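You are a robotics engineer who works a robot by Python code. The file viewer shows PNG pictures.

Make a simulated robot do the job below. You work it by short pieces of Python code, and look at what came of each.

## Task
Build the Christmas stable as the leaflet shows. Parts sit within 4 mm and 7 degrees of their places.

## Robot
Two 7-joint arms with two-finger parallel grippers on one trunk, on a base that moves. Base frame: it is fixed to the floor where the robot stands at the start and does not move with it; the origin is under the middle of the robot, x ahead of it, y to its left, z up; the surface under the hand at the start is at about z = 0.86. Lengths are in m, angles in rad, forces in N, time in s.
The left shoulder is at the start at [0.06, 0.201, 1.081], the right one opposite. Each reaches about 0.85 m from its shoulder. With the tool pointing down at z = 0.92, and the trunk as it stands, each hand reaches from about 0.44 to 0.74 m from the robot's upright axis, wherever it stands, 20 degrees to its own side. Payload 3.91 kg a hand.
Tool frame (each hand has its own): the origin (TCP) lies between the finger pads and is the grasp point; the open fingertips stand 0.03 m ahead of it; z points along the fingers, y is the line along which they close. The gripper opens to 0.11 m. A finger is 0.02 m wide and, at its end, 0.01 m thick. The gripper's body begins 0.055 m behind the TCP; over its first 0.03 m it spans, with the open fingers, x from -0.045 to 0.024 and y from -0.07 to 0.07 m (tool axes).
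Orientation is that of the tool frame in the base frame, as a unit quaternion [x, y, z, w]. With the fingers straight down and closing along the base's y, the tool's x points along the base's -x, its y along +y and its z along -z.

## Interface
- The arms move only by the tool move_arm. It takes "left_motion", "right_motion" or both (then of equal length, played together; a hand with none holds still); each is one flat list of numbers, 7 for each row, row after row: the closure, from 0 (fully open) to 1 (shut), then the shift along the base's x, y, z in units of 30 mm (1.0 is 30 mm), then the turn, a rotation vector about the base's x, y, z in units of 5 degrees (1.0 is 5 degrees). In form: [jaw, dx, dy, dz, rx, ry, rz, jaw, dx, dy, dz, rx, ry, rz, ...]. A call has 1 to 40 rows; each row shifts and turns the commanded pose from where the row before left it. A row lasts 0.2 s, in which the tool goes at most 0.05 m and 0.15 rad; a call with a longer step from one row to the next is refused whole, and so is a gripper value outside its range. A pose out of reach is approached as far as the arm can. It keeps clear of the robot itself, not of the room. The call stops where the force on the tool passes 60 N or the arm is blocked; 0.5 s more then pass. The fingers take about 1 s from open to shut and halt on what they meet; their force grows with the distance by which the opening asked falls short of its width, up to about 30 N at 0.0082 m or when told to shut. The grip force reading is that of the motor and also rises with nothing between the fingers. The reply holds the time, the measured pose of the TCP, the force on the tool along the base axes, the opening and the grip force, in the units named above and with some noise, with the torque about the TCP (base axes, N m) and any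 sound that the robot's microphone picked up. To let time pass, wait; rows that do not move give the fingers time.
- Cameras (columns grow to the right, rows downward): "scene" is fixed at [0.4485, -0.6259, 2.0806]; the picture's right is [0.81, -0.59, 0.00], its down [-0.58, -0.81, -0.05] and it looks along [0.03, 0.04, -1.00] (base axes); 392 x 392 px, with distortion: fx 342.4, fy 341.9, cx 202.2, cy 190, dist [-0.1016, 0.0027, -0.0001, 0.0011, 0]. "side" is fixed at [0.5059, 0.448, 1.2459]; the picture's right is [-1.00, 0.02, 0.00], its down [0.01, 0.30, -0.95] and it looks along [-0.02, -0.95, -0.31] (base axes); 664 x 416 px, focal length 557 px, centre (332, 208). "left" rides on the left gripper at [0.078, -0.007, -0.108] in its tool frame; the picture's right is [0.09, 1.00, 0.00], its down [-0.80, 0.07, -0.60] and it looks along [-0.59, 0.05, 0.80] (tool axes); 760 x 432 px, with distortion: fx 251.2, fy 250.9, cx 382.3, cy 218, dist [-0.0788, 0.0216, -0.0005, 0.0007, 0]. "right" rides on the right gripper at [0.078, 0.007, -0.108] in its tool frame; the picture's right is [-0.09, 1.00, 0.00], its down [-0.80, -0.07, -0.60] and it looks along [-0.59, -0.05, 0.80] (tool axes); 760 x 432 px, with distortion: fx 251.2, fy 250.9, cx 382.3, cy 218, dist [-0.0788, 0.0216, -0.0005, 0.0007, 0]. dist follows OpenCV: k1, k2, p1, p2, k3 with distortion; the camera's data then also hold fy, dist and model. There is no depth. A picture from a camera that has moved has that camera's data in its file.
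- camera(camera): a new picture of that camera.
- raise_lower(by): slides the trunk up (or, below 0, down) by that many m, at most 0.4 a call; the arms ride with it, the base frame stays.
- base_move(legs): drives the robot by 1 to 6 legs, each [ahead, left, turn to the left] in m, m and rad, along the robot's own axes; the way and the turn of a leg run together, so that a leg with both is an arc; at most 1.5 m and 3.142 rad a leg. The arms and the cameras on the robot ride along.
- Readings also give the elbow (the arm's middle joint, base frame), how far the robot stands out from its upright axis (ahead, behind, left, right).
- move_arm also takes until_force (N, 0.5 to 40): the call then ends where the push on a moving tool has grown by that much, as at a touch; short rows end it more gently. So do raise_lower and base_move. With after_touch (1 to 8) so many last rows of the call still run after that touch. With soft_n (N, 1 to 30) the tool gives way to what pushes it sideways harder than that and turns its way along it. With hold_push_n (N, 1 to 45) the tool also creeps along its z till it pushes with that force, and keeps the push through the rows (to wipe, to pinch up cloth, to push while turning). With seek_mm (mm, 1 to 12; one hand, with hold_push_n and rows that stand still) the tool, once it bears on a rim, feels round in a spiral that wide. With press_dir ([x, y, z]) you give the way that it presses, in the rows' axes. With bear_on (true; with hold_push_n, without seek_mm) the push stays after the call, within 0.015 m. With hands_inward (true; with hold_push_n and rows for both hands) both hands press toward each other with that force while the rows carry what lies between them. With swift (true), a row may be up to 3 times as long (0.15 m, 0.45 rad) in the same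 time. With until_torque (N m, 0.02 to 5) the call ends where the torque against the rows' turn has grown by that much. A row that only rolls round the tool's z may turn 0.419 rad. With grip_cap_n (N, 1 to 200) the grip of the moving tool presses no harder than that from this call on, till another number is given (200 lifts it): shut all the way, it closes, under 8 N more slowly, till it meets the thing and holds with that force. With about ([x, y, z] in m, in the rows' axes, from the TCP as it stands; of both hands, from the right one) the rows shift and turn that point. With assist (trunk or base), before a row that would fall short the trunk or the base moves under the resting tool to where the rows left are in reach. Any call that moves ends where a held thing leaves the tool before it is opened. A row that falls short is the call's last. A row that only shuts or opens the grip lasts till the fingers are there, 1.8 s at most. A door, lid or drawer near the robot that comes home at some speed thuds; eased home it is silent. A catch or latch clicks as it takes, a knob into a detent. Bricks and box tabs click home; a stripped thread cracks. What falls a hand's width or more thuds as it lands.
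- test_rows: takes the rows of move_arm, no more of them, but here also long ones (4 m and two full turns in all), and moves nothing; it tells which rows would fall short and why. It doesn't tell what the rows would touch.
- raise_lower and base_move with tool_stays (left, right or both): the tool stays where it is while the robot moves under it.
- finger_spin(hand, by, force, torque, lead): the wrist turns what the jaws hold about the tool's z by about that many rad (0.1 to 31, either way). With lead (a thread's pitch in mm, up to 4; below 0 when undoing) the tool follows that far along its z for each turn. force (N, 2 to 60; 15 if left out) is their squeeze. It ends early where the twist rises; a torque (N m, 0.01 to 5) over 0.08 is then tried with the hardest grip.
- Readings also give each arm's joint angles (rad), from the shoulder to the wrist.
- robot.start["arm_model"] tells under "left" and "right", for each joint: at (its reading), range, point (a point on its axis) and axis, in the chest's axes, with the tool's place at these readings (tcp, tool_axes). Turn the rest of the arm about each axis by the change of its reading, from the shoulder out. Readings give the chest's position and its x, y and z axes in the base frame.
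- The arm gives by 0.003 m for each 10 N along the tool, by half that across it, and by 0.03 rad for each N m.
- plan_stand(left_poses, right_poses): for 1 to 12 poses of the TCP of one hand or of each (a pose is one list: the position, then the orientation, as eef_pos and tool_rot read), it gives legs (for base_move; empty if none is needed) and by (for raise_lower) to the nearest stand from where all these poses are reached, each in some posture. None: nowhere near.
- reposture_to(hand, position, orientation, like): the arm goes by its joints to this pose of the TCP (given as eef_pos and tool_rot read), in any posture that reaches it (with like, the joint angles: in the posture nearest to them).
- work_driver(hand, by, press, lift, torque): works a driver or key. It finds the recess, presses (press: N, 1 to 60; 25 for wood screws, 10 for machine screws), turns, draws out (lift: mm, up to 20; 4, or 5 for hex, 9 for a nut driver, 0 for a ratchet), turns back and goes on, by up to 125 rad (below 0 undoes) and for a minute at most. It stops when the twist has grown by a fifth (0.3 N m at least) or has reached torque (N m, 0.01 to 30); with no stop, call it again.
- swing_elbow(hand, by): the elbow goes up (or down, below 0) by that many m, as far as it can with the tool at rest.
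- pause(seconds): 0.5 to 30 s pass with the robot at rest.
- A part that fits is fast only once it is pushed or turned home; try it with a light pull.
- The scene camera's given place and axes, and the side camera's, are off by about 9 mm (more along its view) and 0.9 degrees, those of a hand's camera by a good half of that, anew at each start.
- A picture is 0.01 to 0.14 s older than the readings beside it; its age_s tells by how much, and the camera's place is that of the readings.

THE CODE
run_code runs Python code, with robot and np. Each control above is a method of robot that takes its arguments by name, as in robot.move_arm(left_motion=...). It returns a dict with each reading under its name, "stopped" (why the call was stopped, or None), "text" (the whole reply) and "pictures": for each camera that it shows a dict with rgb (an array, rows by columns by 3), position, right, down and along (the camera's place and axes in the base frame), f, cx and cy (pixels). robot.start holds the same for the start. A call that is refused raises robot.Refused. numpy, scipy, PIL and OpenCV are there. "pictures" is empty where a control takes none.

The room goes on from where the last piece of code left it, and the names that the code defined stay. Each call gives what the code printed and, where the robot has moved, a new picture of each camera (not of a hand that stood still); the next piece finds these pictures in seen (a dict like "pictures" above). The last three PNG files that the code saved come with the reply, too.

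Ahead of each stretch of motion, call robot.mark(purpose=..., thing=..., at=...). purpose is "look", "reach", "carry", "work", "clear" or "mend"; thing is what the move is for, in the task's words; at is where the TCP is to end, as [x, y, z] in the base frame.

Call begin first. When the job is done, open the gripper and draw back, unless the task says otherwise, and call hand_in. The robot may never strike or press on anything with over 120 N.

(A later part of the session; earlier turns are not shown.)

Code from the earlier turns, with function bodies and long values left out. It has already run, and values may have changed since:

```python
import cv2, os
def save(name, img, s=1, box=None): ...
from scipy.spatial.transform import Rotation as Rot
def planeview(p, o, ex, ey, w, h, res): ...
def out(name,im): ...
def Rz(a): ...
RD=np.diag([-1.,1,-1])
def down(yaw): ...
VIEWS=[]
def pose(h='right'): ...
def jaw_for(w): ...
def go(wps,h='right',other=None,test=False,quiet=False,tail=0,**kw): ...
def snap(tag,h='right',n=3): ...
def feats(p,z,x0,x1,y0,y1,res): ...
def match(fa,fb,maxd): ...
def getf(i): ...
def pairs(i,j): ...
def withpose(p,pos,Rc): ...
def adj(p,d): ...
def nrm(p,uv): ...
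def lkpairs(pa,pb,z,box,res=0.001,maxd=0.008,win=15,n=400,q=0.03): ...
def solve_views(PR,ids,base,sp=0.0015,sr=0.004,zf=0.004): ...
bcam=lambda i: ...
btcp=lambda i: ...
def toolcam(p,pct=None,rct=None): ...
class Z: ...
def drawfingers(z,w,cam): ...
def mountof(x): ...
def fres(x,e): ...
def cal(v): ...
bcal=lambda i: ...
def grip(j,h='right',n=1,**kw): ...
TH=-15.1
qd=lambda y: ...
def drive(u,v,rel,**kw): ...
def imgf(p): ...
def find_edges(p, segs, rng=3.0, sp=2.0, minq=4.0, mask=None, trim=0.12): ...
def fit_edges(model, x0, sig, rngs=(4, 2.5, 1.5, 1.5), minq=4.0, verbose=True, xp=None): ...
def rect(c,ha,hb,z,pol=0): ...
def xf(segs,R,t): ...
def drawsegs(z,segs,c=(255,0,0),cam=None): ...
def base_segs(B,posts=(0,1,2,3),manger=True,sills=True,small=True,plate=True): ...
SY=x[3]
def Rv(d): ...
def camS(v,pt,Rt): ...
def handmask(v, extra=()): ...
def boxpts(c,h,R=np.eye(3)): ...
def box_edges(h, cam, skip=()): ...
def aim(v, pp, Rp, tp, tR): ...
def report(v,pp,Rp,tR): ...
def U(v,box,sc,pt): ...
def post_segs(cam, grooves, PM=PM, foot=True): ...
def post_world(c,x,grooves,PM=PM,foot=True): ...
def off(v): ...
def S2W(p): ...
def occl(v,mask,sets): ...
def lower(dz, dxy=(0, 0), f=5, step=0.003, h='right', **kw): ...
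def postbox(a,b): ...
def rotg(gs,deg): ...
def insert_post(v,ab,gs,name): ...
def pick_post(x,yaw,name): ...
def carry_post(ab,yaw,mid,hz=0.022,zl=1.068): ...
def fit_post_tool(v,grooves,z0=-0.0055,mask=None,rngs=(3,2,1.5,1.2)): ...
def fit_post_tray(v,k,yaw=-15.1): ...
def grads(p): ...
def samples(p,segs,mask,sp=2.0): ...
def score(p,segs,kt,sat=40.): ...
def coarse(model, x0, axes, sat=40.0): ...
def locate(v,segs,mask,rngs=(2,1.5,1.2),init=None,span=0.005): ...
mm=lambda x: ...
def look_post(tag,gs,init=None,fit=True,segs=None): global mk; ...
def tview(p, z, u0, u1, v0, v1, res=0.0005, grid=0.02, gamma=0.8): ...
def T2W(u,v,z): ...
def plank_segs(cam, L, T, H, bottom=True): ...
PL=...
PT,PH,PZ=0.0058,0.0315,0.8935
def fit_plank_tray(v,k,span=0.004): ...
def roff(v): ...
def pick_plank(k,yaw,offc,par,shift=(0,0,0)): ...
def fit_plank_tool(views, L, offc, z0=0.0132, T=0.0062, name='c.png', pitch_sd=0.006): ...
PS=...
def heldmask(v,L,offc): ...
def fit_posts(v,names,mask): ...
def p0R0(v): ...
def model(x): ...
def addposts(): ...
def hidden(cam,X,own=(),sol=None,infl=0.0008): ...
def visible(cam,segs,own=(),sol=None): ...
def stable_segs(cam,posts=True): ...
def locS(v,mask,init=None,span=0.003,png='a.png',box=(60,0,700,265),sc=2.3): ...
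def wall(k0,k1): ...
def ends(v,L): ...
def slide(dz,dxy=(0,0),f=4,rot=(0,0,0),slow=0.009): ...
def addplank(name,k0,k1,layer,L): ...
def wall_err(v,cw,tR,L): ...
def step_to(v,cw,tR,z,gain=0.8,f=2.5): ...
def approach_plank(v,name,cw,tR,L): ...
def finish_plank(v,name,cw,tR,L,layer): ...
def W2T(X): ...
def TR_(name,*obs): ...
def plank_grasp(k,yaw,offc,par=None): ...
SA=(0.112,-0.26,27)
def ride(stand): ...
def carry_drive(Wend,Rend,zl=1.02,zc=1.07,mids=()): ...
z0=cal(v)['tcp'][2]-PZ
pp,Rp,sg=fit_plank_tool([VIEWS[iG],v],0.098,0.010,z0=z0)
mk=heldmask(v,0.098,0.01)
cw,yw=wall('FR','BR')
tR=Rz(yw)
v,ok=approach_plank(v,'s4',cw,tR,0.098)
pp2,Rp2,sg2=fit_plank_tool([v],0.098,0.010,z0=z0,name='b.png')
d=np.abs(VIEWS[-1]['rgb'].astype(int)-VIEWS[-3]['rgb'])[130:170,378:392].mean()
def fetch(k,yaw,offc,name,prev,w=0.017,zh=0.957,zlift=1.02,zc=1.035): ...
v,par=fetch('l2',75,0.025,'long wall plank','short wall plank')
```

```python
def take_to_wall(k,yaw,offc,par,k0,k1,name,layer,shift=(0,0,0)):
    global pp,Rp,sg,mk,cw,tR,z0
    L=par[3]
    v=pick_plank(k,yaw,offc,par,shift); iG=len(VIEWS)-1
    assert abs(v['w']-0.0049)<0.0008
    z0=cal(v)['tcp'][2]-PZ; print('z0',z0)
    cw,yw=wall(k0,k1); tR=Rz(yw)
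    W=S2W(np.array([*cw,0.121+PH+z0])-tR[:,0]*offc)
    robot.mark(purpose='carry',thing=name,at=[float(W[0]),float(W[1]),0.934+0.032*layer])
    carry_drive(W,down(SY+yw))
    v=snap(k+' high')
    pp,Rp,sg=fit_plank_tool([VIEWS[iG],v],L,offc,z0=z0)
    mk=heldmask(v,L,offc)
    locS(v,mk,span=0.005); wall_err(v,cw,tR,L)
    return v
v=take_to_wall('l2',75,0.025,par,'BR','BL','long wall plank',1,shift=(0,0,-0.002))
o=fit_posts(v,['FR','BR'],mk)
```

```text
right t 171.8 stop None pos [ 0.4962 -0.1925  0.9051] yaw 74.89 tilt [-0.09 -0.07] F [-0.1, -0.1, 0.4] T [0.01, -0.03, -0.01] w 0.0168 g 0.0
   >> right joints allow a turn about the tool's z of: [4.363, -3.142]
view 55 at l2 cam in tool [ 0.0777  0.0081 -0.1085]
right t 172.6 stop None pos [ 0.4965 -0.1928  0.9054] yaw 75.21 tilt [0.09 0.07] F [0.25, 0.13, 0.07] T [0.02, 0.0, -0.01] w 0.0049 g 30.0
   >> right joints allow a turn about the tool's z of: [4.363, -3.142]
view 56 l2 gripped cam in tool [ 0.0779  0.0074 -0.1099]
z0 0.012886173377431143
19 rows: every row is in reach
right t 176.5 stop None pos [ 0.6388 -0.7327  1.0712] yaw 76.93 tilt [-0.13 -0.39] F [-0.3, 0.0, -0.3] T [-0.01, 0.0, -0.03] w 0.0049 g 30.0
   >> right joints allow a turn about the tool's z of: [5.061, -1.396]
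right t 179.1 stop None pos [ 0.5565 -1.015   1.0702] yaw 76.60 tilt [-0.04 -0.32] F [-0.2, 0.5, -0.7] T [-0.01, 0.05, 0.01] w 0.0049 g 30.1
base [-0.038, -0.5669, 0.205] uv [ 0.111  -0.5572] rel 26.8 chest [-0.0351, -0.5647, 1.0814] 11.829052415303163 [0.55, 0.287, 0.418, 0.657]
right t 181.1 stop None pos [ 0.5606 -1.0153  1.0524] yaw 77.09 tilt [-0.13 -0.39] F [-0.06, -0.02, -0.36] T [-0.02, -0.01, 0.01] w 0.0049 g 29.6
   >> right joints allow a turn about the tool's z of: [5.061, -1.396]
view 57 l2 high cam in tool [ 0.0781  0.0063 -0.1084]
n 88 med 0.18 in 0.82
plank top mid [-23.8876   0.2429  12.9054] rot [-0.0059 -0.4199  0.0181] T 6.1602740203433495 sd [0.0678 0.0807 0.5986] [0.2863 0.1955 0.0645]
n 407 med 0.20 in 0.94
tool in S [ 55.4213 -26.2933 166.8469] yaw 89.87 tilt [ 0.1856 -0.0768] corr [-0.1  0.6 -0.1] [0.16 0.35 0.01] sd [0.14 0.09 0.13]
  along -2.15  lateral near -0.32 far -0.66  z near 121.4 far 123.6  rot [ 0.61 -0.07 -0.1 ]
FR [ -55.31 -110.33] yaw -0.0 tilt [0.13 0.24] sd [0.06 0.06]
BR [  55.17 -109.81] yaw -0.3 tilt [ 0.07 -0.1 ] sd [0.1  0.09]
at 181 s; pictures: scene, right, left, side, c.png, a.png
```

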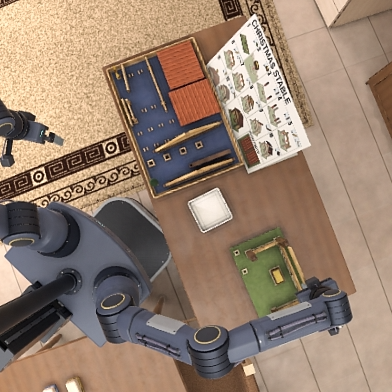

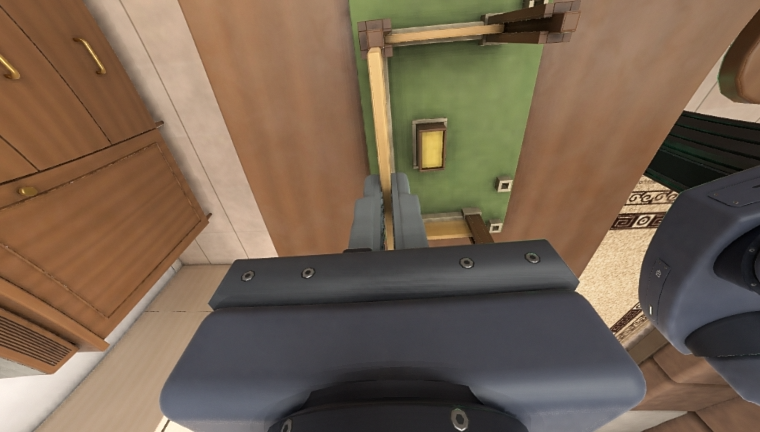

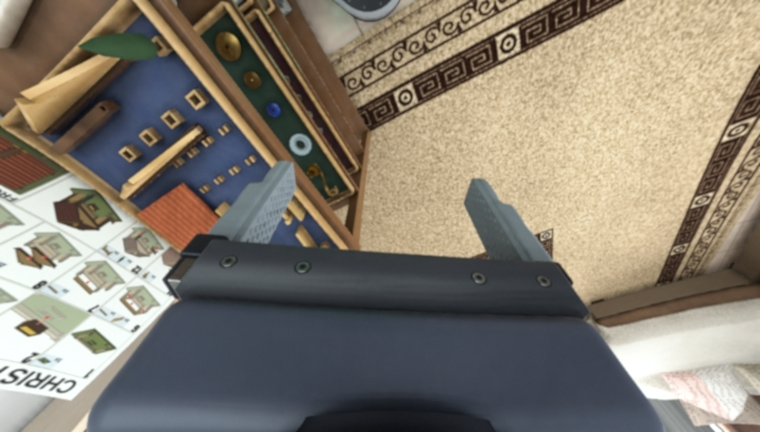

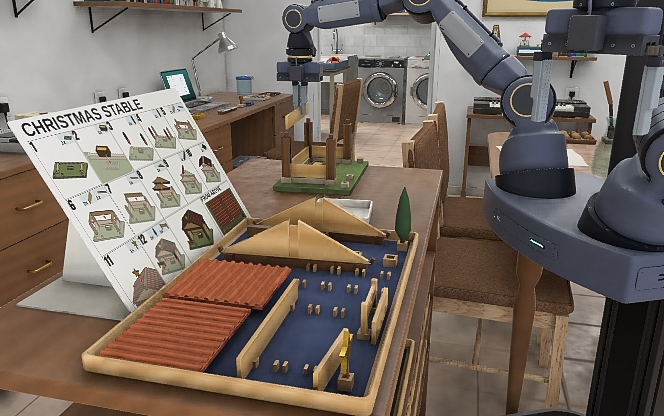

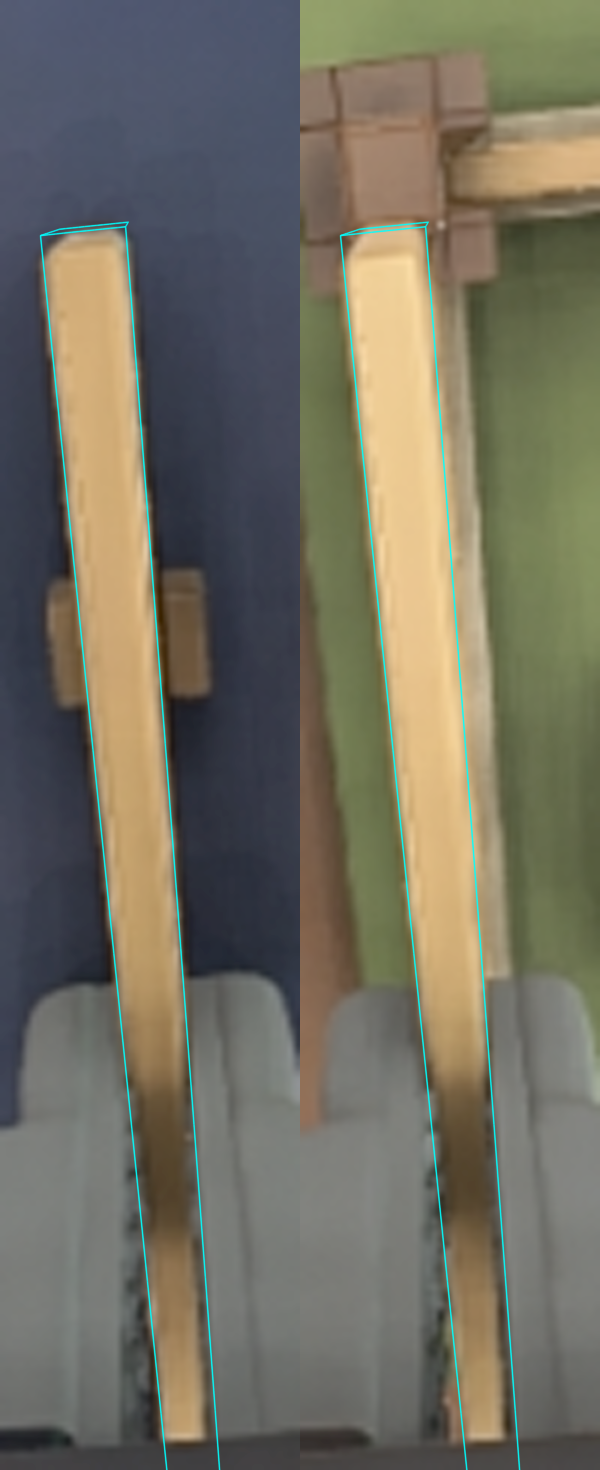

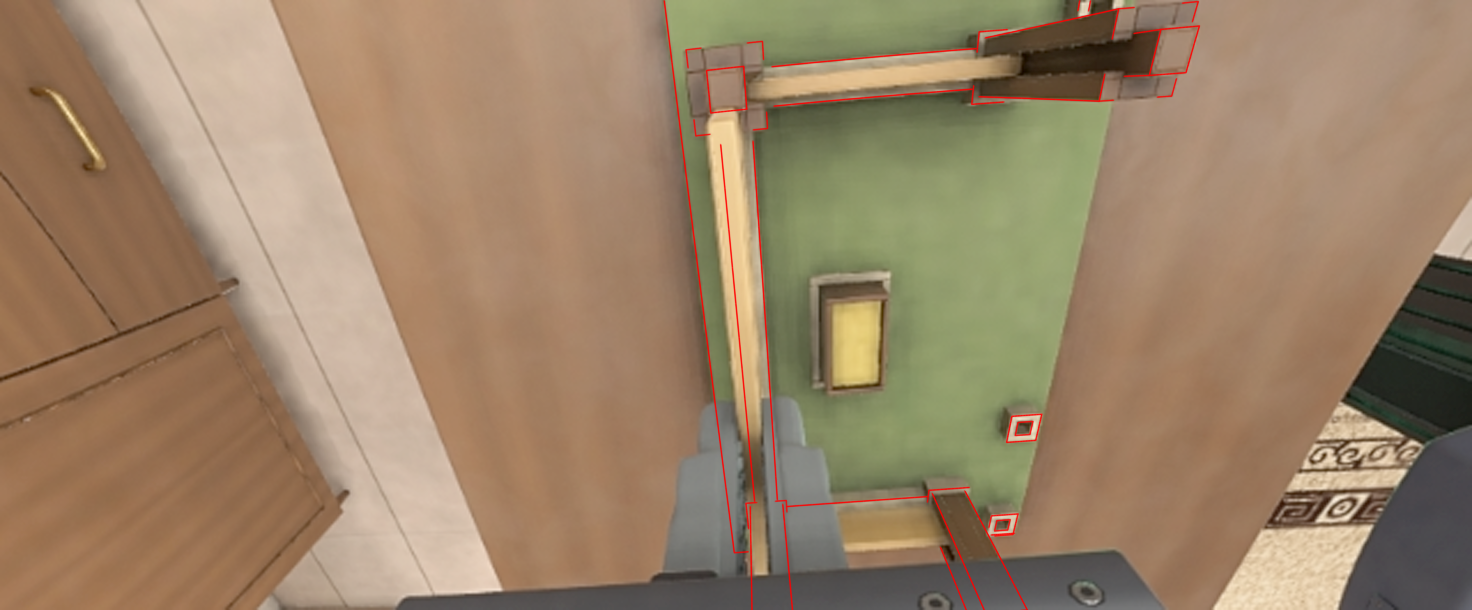

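```python
def level(Rp,vpick):
    # replace the fitted pitch by the one that follows from the plank having stood level when gripped
    e=Rot.from_matrix(Rp@RD.T).as_rotvec(); up=cal(vpick)['R'].T@np.array([0,0,1.]); e[1]=-up[0]*0.7
    return Rv(e)@RD
Rp=level(Rp,VIEWS[56]); print(pp*1000,np.degrees(Rot.from_matrix(Rp@RD.T).as_rotvec()))
PS['BR'][:2]=[0.0551,-0.10985]; PS['BL'][:2]=[0.0548,0.1102]; addposts()
cw,yw=wall('BR','BL'); tR=Rz(yw)
def step_to(v,cw,tR,z,gain=0.8,f=3.2):
    p1,R1=aim(v,pp,Rp,[*cw,z],tR); p,R=pose()
    pz=p1[2]; p1=p+(p1-p)*gain; p1[2]=pz; R1=Rv(Rot.from_matrix(R1@R.T).as_rotvec()*gain)@R
    pm=p1.copy(); pm[2]=p[2]+(pz-p[2])*0.25
    return go([(pm,R1,None),(p1,R1,None)],step=0.003,blend=0,ease=False,until_force=f)
v,ok=approach_plank(v,'l2',cw,tR,0.208); print(ok)
if ok: v=finish_plank(v,'l2',cw,tR,0.208,1)
```

```text
[-24.1185   0.2461  44.4046] [-0.0059  0.0901  0.0181]
right t 182.2 stop None pos [ 0.5614 -1.0126  1.042 ] yaw 77.09 tilt [-0.13 -0.39] F [0.3, -0.8, -0.3] T [-0.03, 0.01, 0.0] w 0.0049 g 30.1
   >> right joints allow a turn about the tool's z of: [5.061, -1.396]
view 58 l2 hover cam in tool [ 0.079   0.0057 -0.1084]
n 393 med 0.19 in 0.94
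tool in S [ 56.057  -24.3813 156.895 ] yaw 89.94 tilt [0.1374 0.0222] corr [0.1 0.1 0.4] [0.09 0.39 0.1 ] sd [0.12 0.09 0.12]
  along -0.33  lateral near -0.59 far -1.14  z near 112.5 far 112.6  rot [ 0.05  0.03 -0.15]
right t 183.5 stop None pos [ 0.5604 -1.0123  1.0301] yaw 77.09 tilt [-0.11 -0.23] F [-1.2, -0.3, -0.5] T [0.0, 0.02, 0.04] w 0.0049 g 30.2
   >> right joints allow a turn about the tool's z of: [5.061, -1.396]
view 59 l2 hover2 cam in tool [ 0.0789  0.0064 -0.107 ]
n 397 med 0.20 in 0.94
tool in S [ 55.5605 -24.5336 144.2911] yaw 89.91 tilt [0.1618 0.0228] corr [ 0.9 -0.2  0.4] [0.11 0.31 0.04] sd [0.1  0.07 0.11]
  along -0.46  lateral near -0.04 far -0.73  z near 99.8 far 100.1  rot [ 0.07  0.03 -0.19]
False
at 184 s; pictures: scene, right, side, a.png, b.png
```

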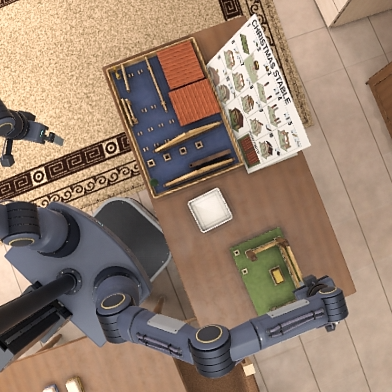

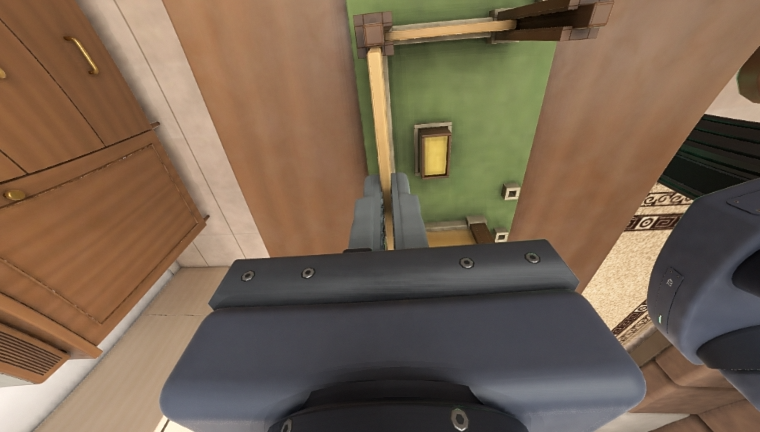

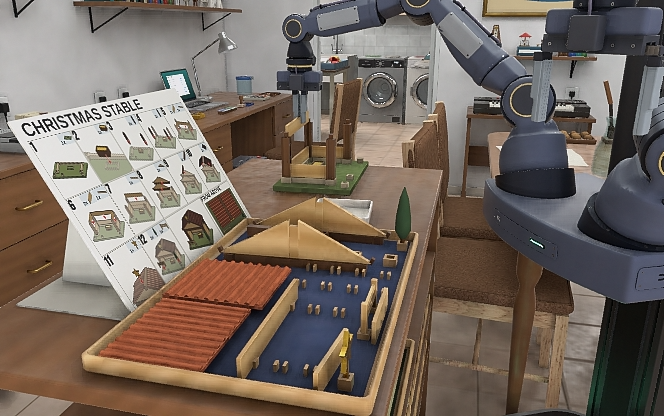

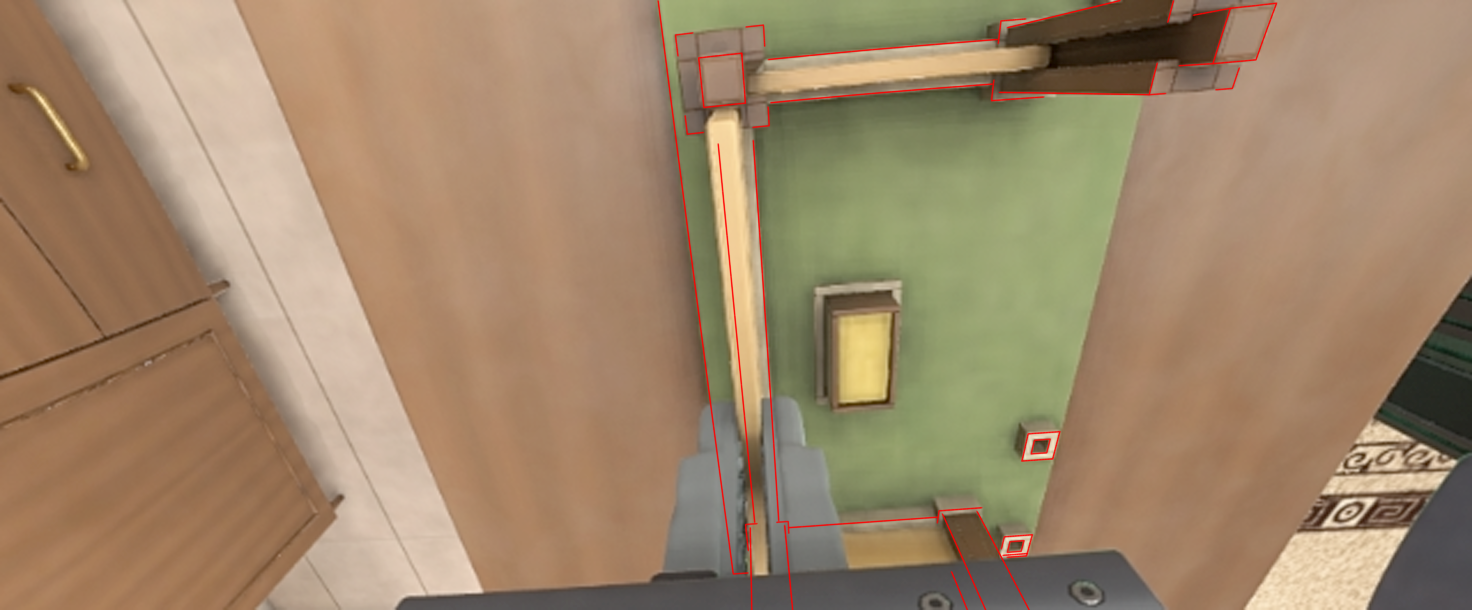

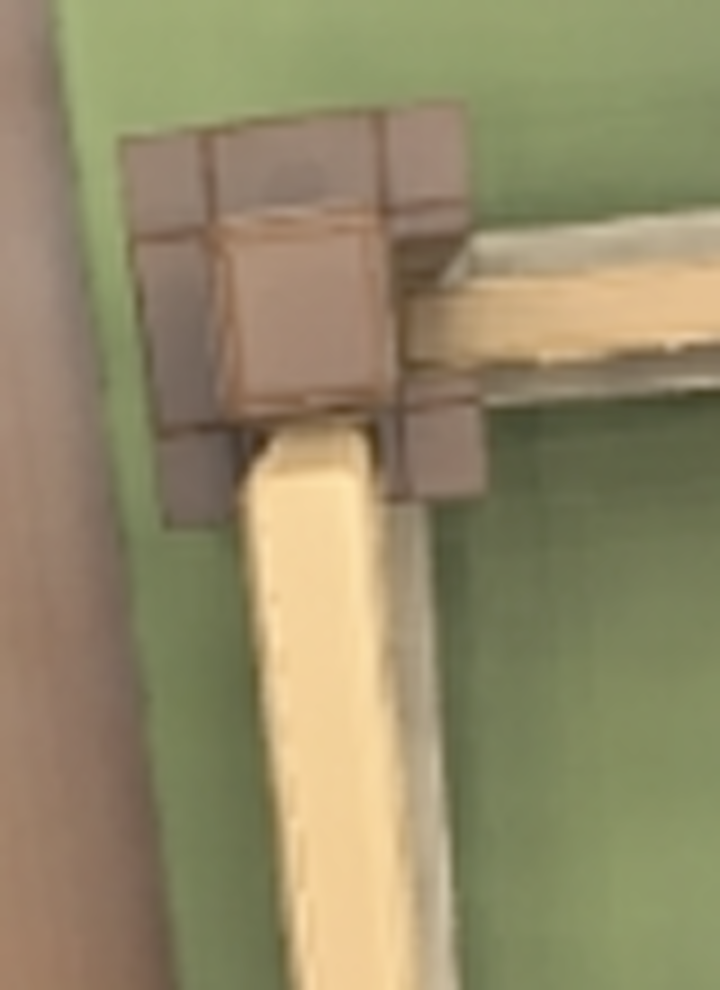

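```python
def finish_plank(v,name,cw,tR,L,layer,gain=0.8):
    P,m,e0,e1,rot=wall_err(v,cw,tR,L); d=(np.array([*cw,0])-P)[:2]
    slide(P[2]-0.032*layer+0.004,d*gain,rot=(0,0,-rot[2]*0.7))
    v=snap(name+' down'); locS(v,mk); wall_err(v,cw,tR,L)
    Z(robot.camera(camera='side')['pictures']['side'],(270,100,370,200),8).save('c.png')
    return v
v=finish_plank(v,'l2',cw,tR,0.208,1,gain=1.0)
```

```text
along -0.46  lateral near -0.04 far -0.73  z near 99.8 far 100.1  rot [ 0.07  0.03 -0.19]
right t 187.8 stop stopped in row 18 (right hand): the force on the tool changed by as much as was asked; the commanded pose now lies on the row's line, as far along as the tool got pos [ 0.5619 -1.0135  0.9644] yaw 77.41 tilt [ 0.14 -0.18] F [-0.9, 0.2, 1.2] T [-0.02, 0.02, 0.0] w 0.0049 g 30.0
   >> right joints allow a turn about the tool's z of: [5.236, -1.396]
   >> stopped in row 18 (right hand): the force on the tool changed by as much as was asked; the commanded pose now lies on the row's line, as far along as the tool got
sank 65.7 mm
view 60 l2 down cam in tool [ 0.0774  0.007  -0.11  ]
n 333 med 0.24 in 0.94
tool in S [ 55.1879 -24.0648  79.1783] yaw 90.28 tilt [0.3474 0.1563] corr [-0.8  0.4 -0.6] [0.07 0.27 0.06] sd [0.03 0.03 0.09]
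  along 0.15  lateral near -0.08 far 0.57  z near 34.5 far 35.4  rot [0.26 0.16 0.18]
at 188 s; pictures: scene, right, side, a.png, c.png
```

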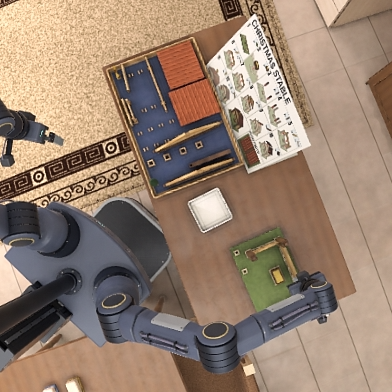

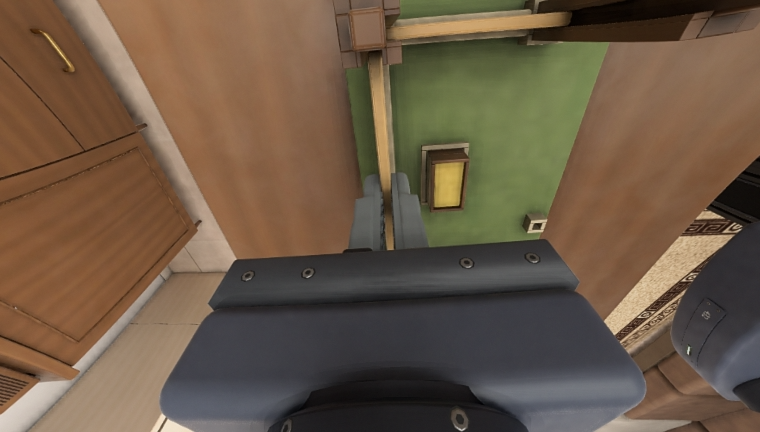

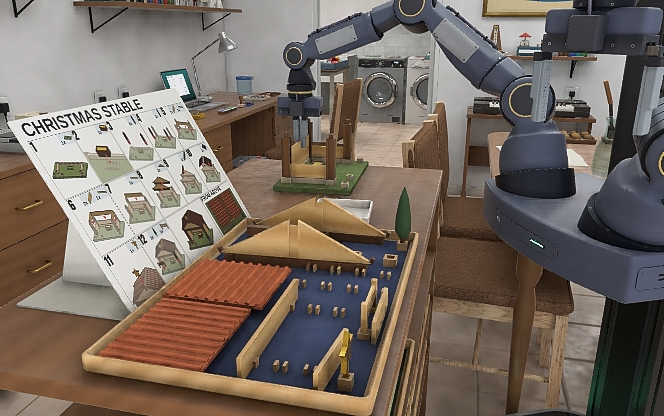

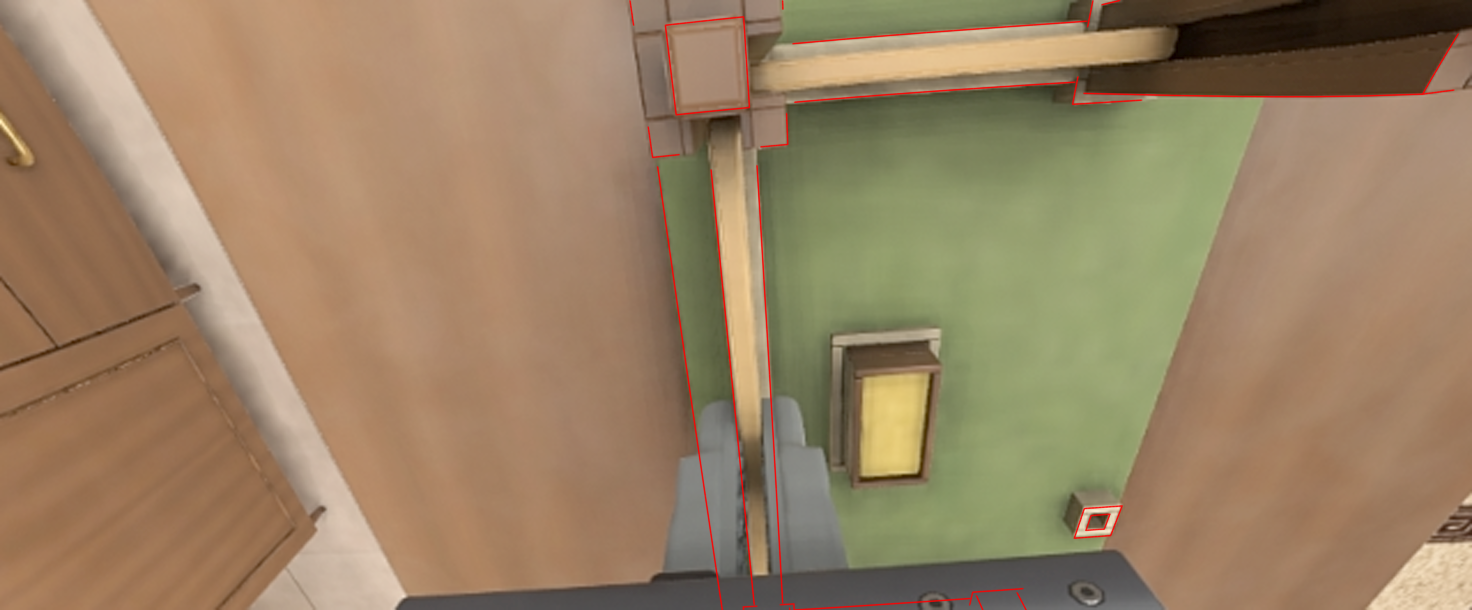

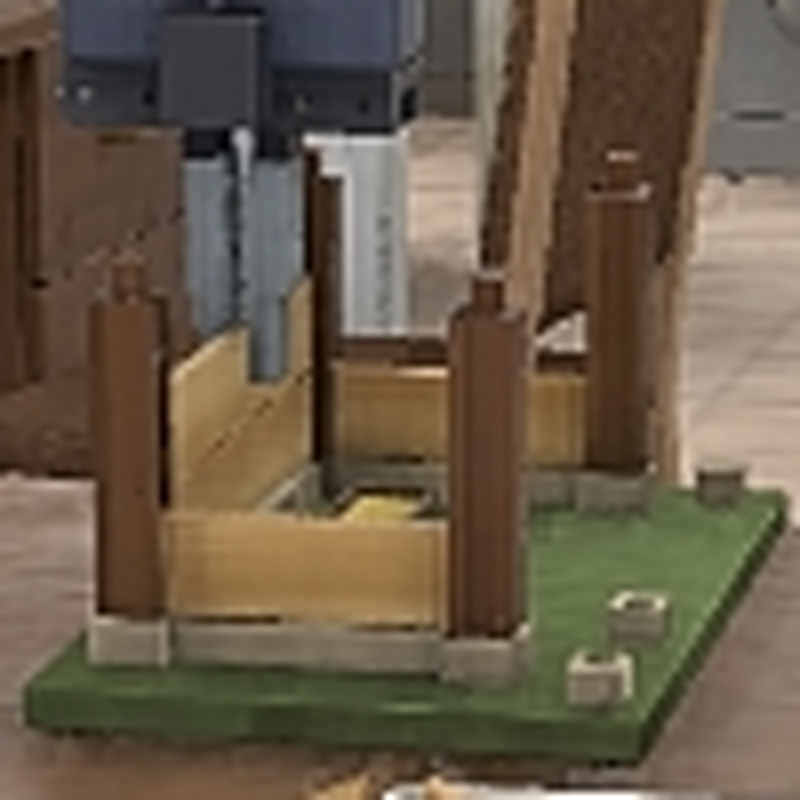

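```python
addplank('wb1','BL','BR',1,0.208)
RT=Rz(TH)
ims=[planeview(cal(VIEWS[i]),RT@np.array([0.4895,0.09,0.95]),-RT[:,1],[0,0,-1],0.1,0.1,0.0002) for i in (47,48)]
for im in ims:
    for k in range(11):
        cv2.putText(im,'%d'%(90-10*k),(k*50-8,12),0,0.4,(255,255,0),1); cv2.putText(im,'%d'%(950-10*k),(0,k*50+4),0,0.4,(255,255,0),1)
        for j in range(11): cv2.drawMarker(im,(k*50,j*50),(0,255,255),cv2.MARKER_CROSS,4,1)
out('a.png',np.hstack(ims))
out('b.png',np.hstack([tview(cal(VIEWS[i]),0.8935,0.44,0.56,-0.06,0.10,0.00025,0.01) for i in (5,4)]))
```

```text
at 188 s; pictures: a.png, b.png
```

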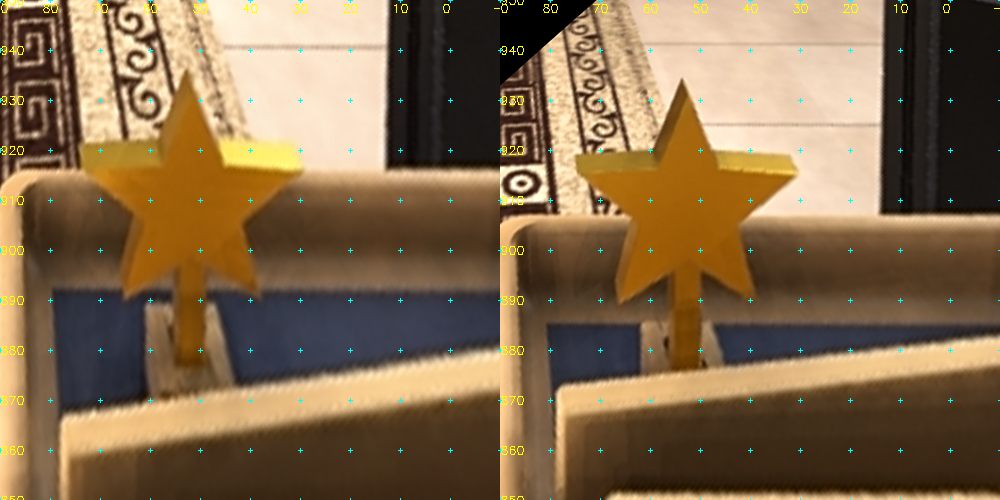

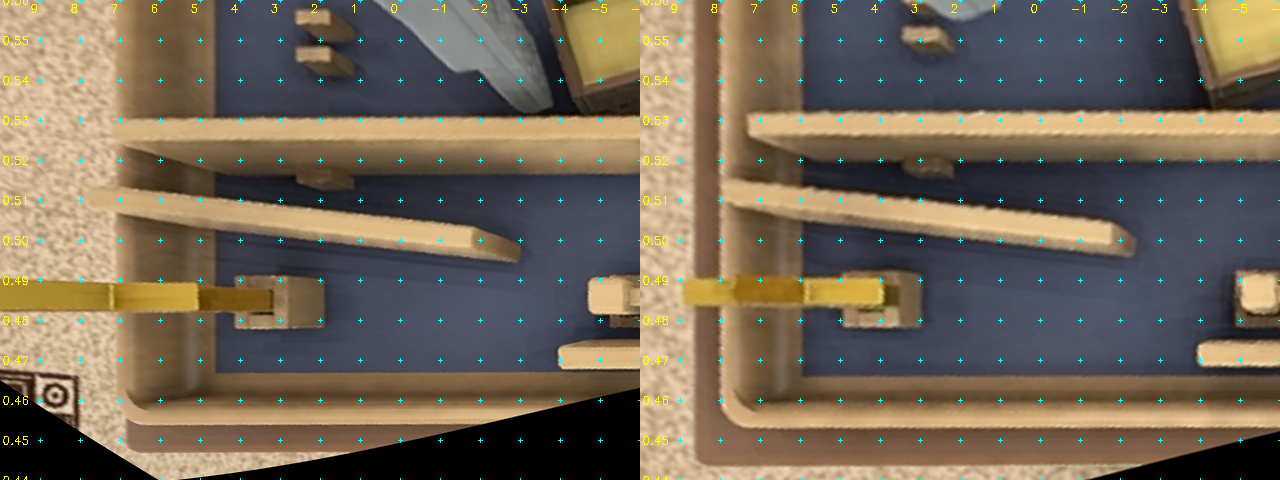

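```python
PL['s3']=[0.5062,0.0298,83.5,0.098]
v,par=fetch('s3',68,0.018,'short wall plank','long wall plank',zh=0.972)
```

```text
right t 188.6 stop None pos [ 0.5603 -1.0123  0.9633] yaw 77.50 tilt [-0.14  0.18] F [0.02, -0.34, 0.42] T [-0.01, -0.02, 0.01] w 0.0168 g 0.0
   >> right joints allow a turn about the tool's z of: [5.236, -1.396]
20 rows: every row is in reach
right t 193.2 stop None pos [ 0.4117 -0.4069  1.0366] yaw 68.40 tilt [-0.22 -0.29] F [0.8, 0.3, -0.5] T [0.0, -0.03, 0.0] w 0.0168 g 0.1
   >> right joints allow a turn about the tool's z of: [4.014, -3.142]
right t 195.6 stop None pos [ 0.488  -0.1212  1.0378] yaw 68.49 tilt [-0.12 -0.22] F [0.4, 0.7, 0.0] T [-0.04, -0.01, -0.02] w 0.0168 g 0.0
base [0.0426, -0.2778, 0.207] uv [ 0.1135 -0.2571] rel 27.0 chest [0.0453, -0.2933, 1.084] 11.881871188298534 [0.531, 0.287, 0.396, 0.313]
right t 197.3 stop None pos [ 0.4896 -0.1168  0.9699] yaw 68.49 tilt [-0.12 -0.22] F [-0.9, -0.1, 0.0] T [-0.01, -0.03, -0.04] w 0.0168 g 0.0
   >> right joints allow a turn about the tool's z of: [4.014, -3.142]
view 61 above s3 cam in tool [ 0.0781  0.0051 -0.1085]
n 102 med 0.37 in 0.96
s3 [ 0.5066  0.03   83.6957  0.8936] [0.0001 0.0003 0.1057 0.0005]
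at 197 s; pictures: scene, right, left, side, b.png, a.png
```

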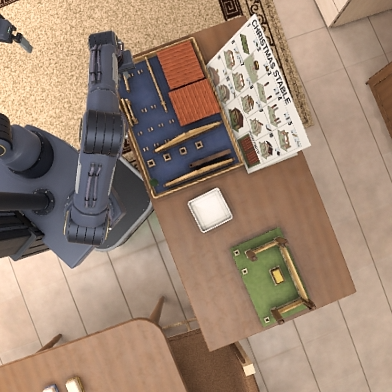

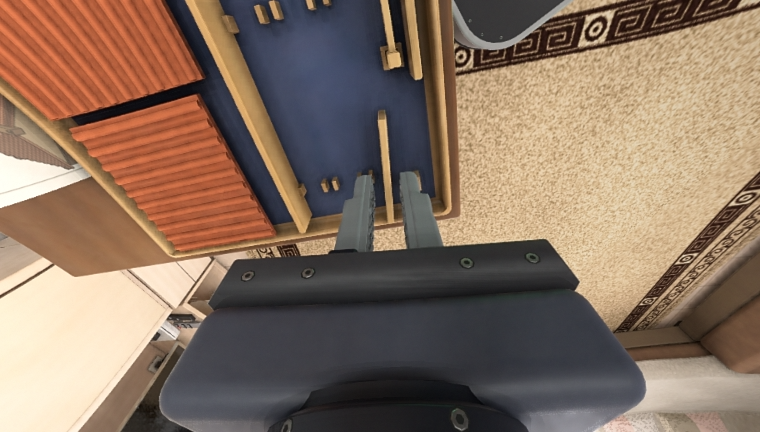

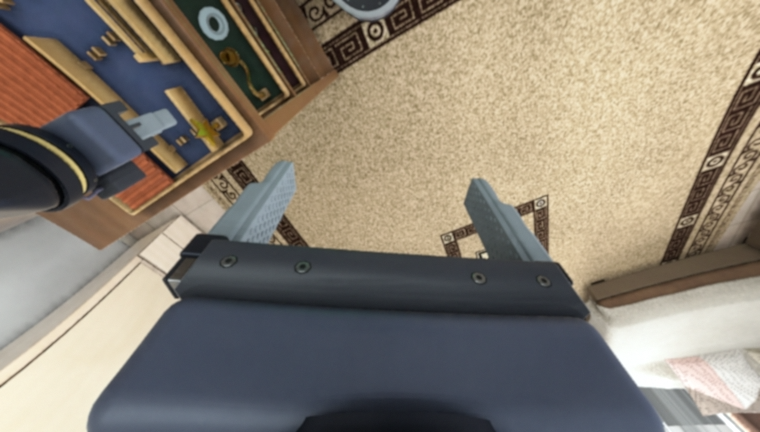

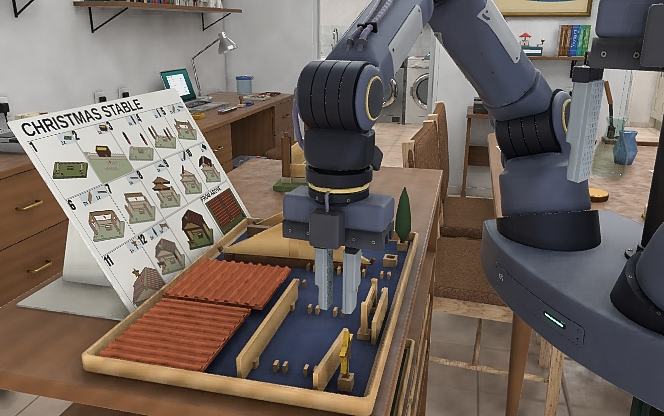

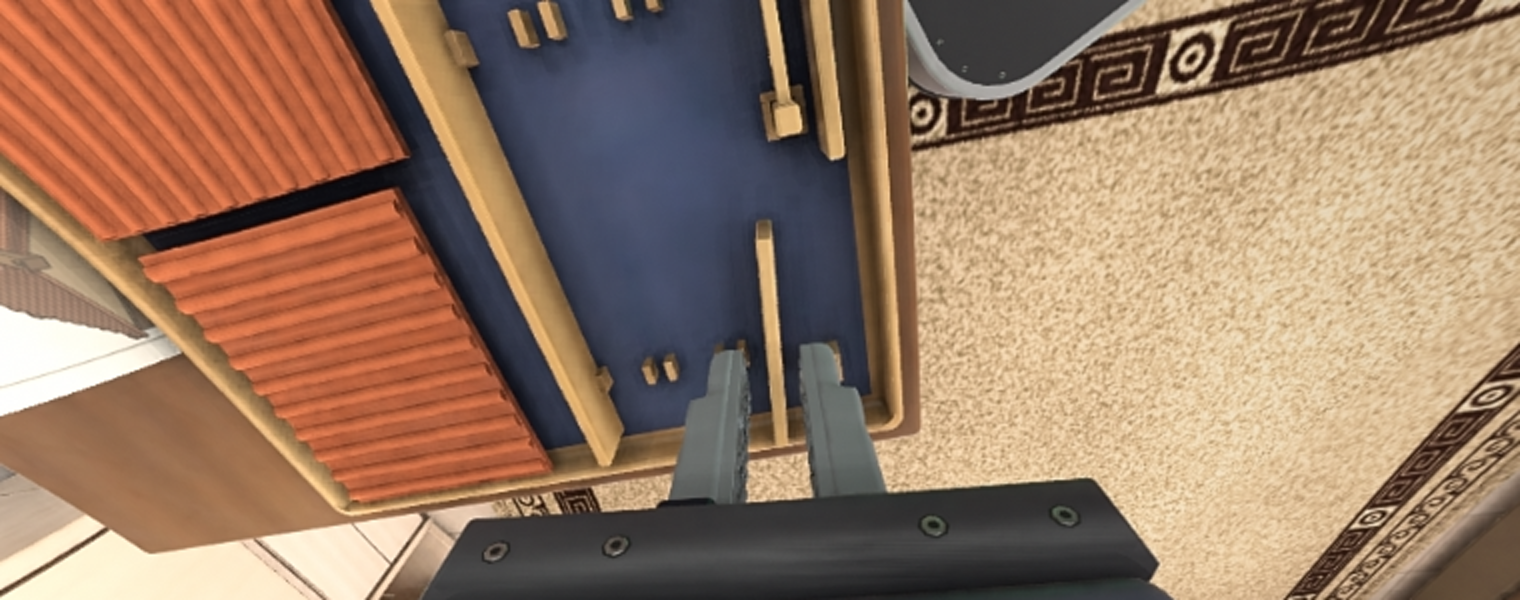

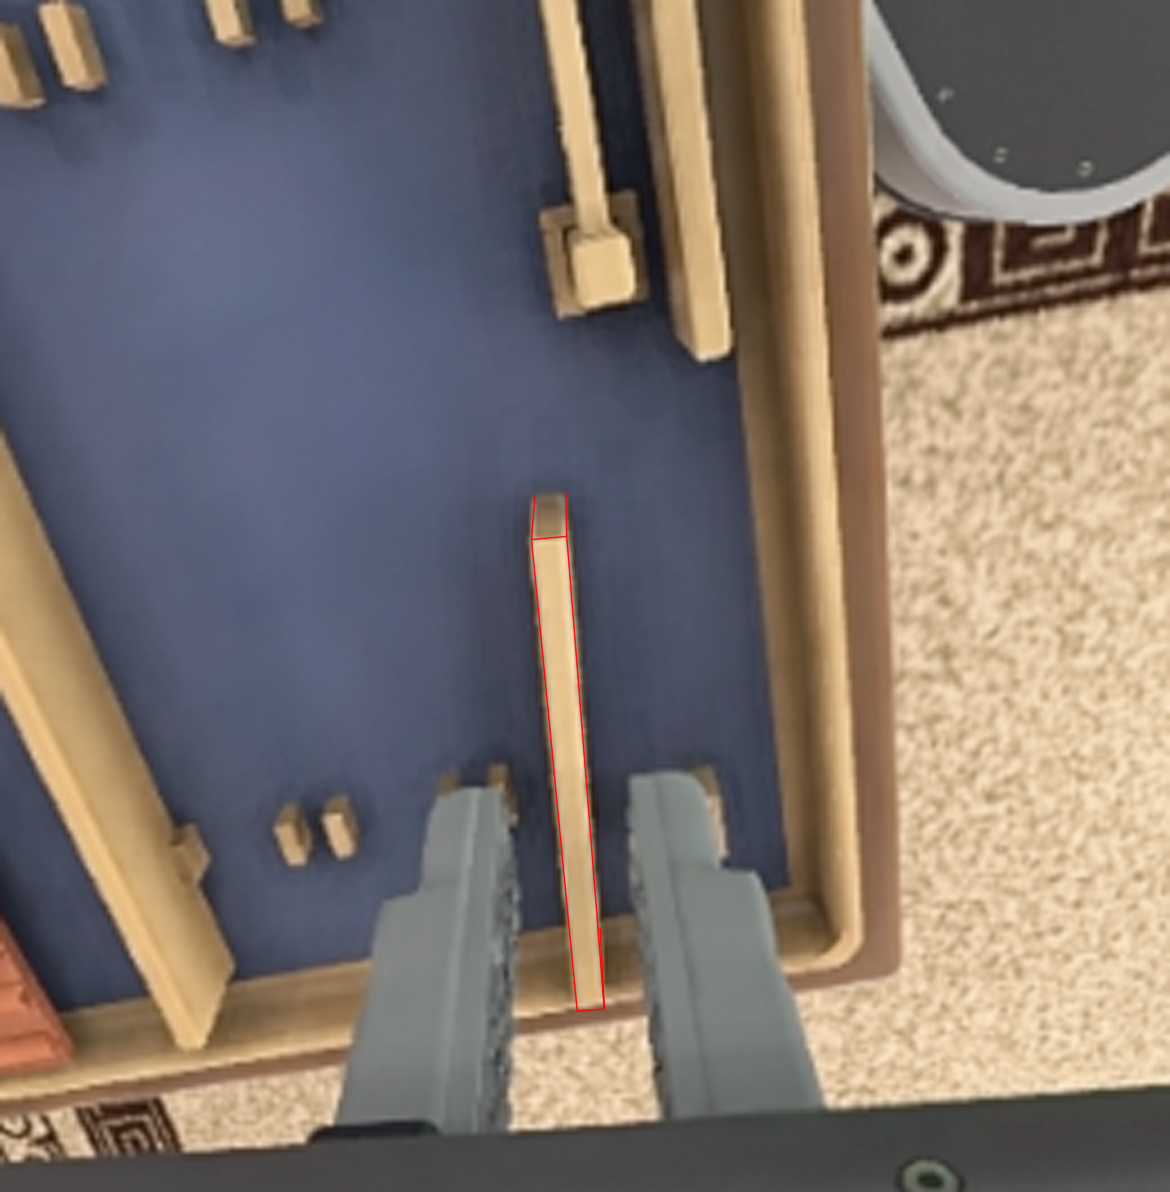

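```python
def fit_plank_tool(views,L,offc,z0=0.0132,T=0.006,name='c.png',vpick=None):
    up=cal(views[0])['R'].T@np.array([0,0,1.])
    xp=np.array([-offc,0,z0,0,-up[0]*0.7,0,T])
    m=np.full((432,760),255,np.uint8); m[168:214]=0; m[244:]=0
    for v in views: imgf(v); grads(v)
    def mm(x):
        T=x[6]; e=L/2
        S=[(np.array([-e,s*T/2,0]),np.array([e,s*T/2,0]),0) for s in(-1,1)]+[(np.array([-e,s*T/2,0]),np.array([-e,s*T/2,-PH]),0) for s in(-1,1)]
        S+=[(np.array([-e,-T/2,z]),np.array([-e,T/2,z]),0) for z in((0,-PH) if L<0.15 else (-PH,))]
        S=xf(S,Rv(x[3:6])@RD,x[:3]); return [(toolcam(v),S,m) for v in views]
    x0=coarse(mm,xp,[(0,np.arange(-0.003,0.0031,0.0003)),(1,np.arange(-0.001,0.0011,0.00025))])
    x,sd=fit_edges(mm,x0,[0.003,0.0005,0.0006,0.003,0.002,0.003,0.0005],minq=2,rngs=(1.5,1.2,1.2),xp=xp)
    print('plank top mid',x[:3]*1000,'rot',np.degrees(x[3:6]),'T',x[6]*1000)
    R=Rv(x[3:6])@RD; sg=mm(x)[0][1]
    out(name,np.hstack([drawsegs(Z(toolcam(v),(360,10 if L>0.15 else 90,410,255),5,gamma=0.8),sg,(0,255,255)).im for v in views]))
    return x[:3]+R@np.array([0,0,-PH]),R,sg
v=take_to_wall('s3',68,0.018,par,'FL','BL','short wall plank',1)
o=fit_posts(v,['FL','FR','BR'],mk)
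```

```text
right t 198.9 stop None pos [ 0.49   -0.1199  0.9091] yaw 68.49 tilt [0.16 0.38] F [-0.5, 0.0, 0.6] T [0.03, -0.02, -0.01] w 0.0168 g 0.0
   >> right joints allow a turn about the tool's z of: [4.014, -3.316]
view 62 at s3 cam in tool [ 0.0791  0.0058 -0.1086]
right t 199.9 stop None pos [ 0.4909 -0.1205  0.9101] yaw 68.49 tilt [0.31 0.35] F [0.08, 0.31, 0.03] T [0.01, -0.01, -0.01] w 0.005 g 30.0
   >> right joints allow a turn about the tool's z of: [4.014, -3.316]
view 63 s3 gripped cam in tool [ 0.0779  0.0064 -0.108 ]
z0 0.016623899661324826
17 rows: every row is in reach
right t 203.8 stop None pos [ 0.598  -0.5764  1.0689] yaw -12.74 tilt [-0.11  0.01] F [0.4, -0.5, -0.3] T [0.01, 0.01, -0.04] w 0.005 g 29.8
   >> right joints allow a turn about the tool's z of: [3.665, -3.316]
right t 206.2 stop None pos [ 0.5214 -0.863   1.068 ] yaw -12.74 tilt [-0.44  0.16] F [-0.1, -0.2, 0.3] T [0.02, 0.0, 0.02] w 0.005 g 30.2
base [-0.0363, -0.5604, 0.209] uv [ 0.1109 -0.5505] rel 27.1 chest [-0.0358, -0.5651, 1.0821] 12.034730090579115 [0.532, 0.287, 0.419, 0.467]
right t 207.9 stop None pos [ 0.5194 -0.8667  1.057 ] yaw -12.52 tilt [ 0.1  -0.13] F [0.1, -0.16, -0.06] T [0.02, 0.01, -0.02] w 0.005 g 29.9
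   >> right joints allow a turn about the tool's z of: [3.665, -3.316]
view 64 s3 high cam in tool [ 0.0764  0.0068 -0.1087]
n 99 med 0.13 in 0.99
plank top mid [-18.7275   0.181   16.8439] rot [ 0.099   0.0901 -0.0133] T 6.15253738394809
n 618 med 0.14 in 0.95
tool in S [-18.2019 108.2544 171.6139] yaw 0.20 tilt [ 0.3075 -0.2025] corr [-1.  -0.4 -0.1] [ 0.28 -0.02 -0.04] sd [0.1  0.11 0.13]
  along 0.65  lateral near -1.46 far -1.30  z near 123.2 far 123.4  rot [ 0.21 -0.11  0.09]
FL [-54.78 110.12] yaw 0.2 tilt [-0.08 -0.04] sd [0.08 0.11]
FR [ -55.2  -110.15] yaw 0.1 tilt [0.06 0.  ] sd [0.06 0.1 ]
BR [  55.09 -110.06] yaw 0.4 tilt [ 0.01 -0.07] sd [0.14 0.17]
at 208 s; pictures: scene, right, left, side, c.png, a.png
```

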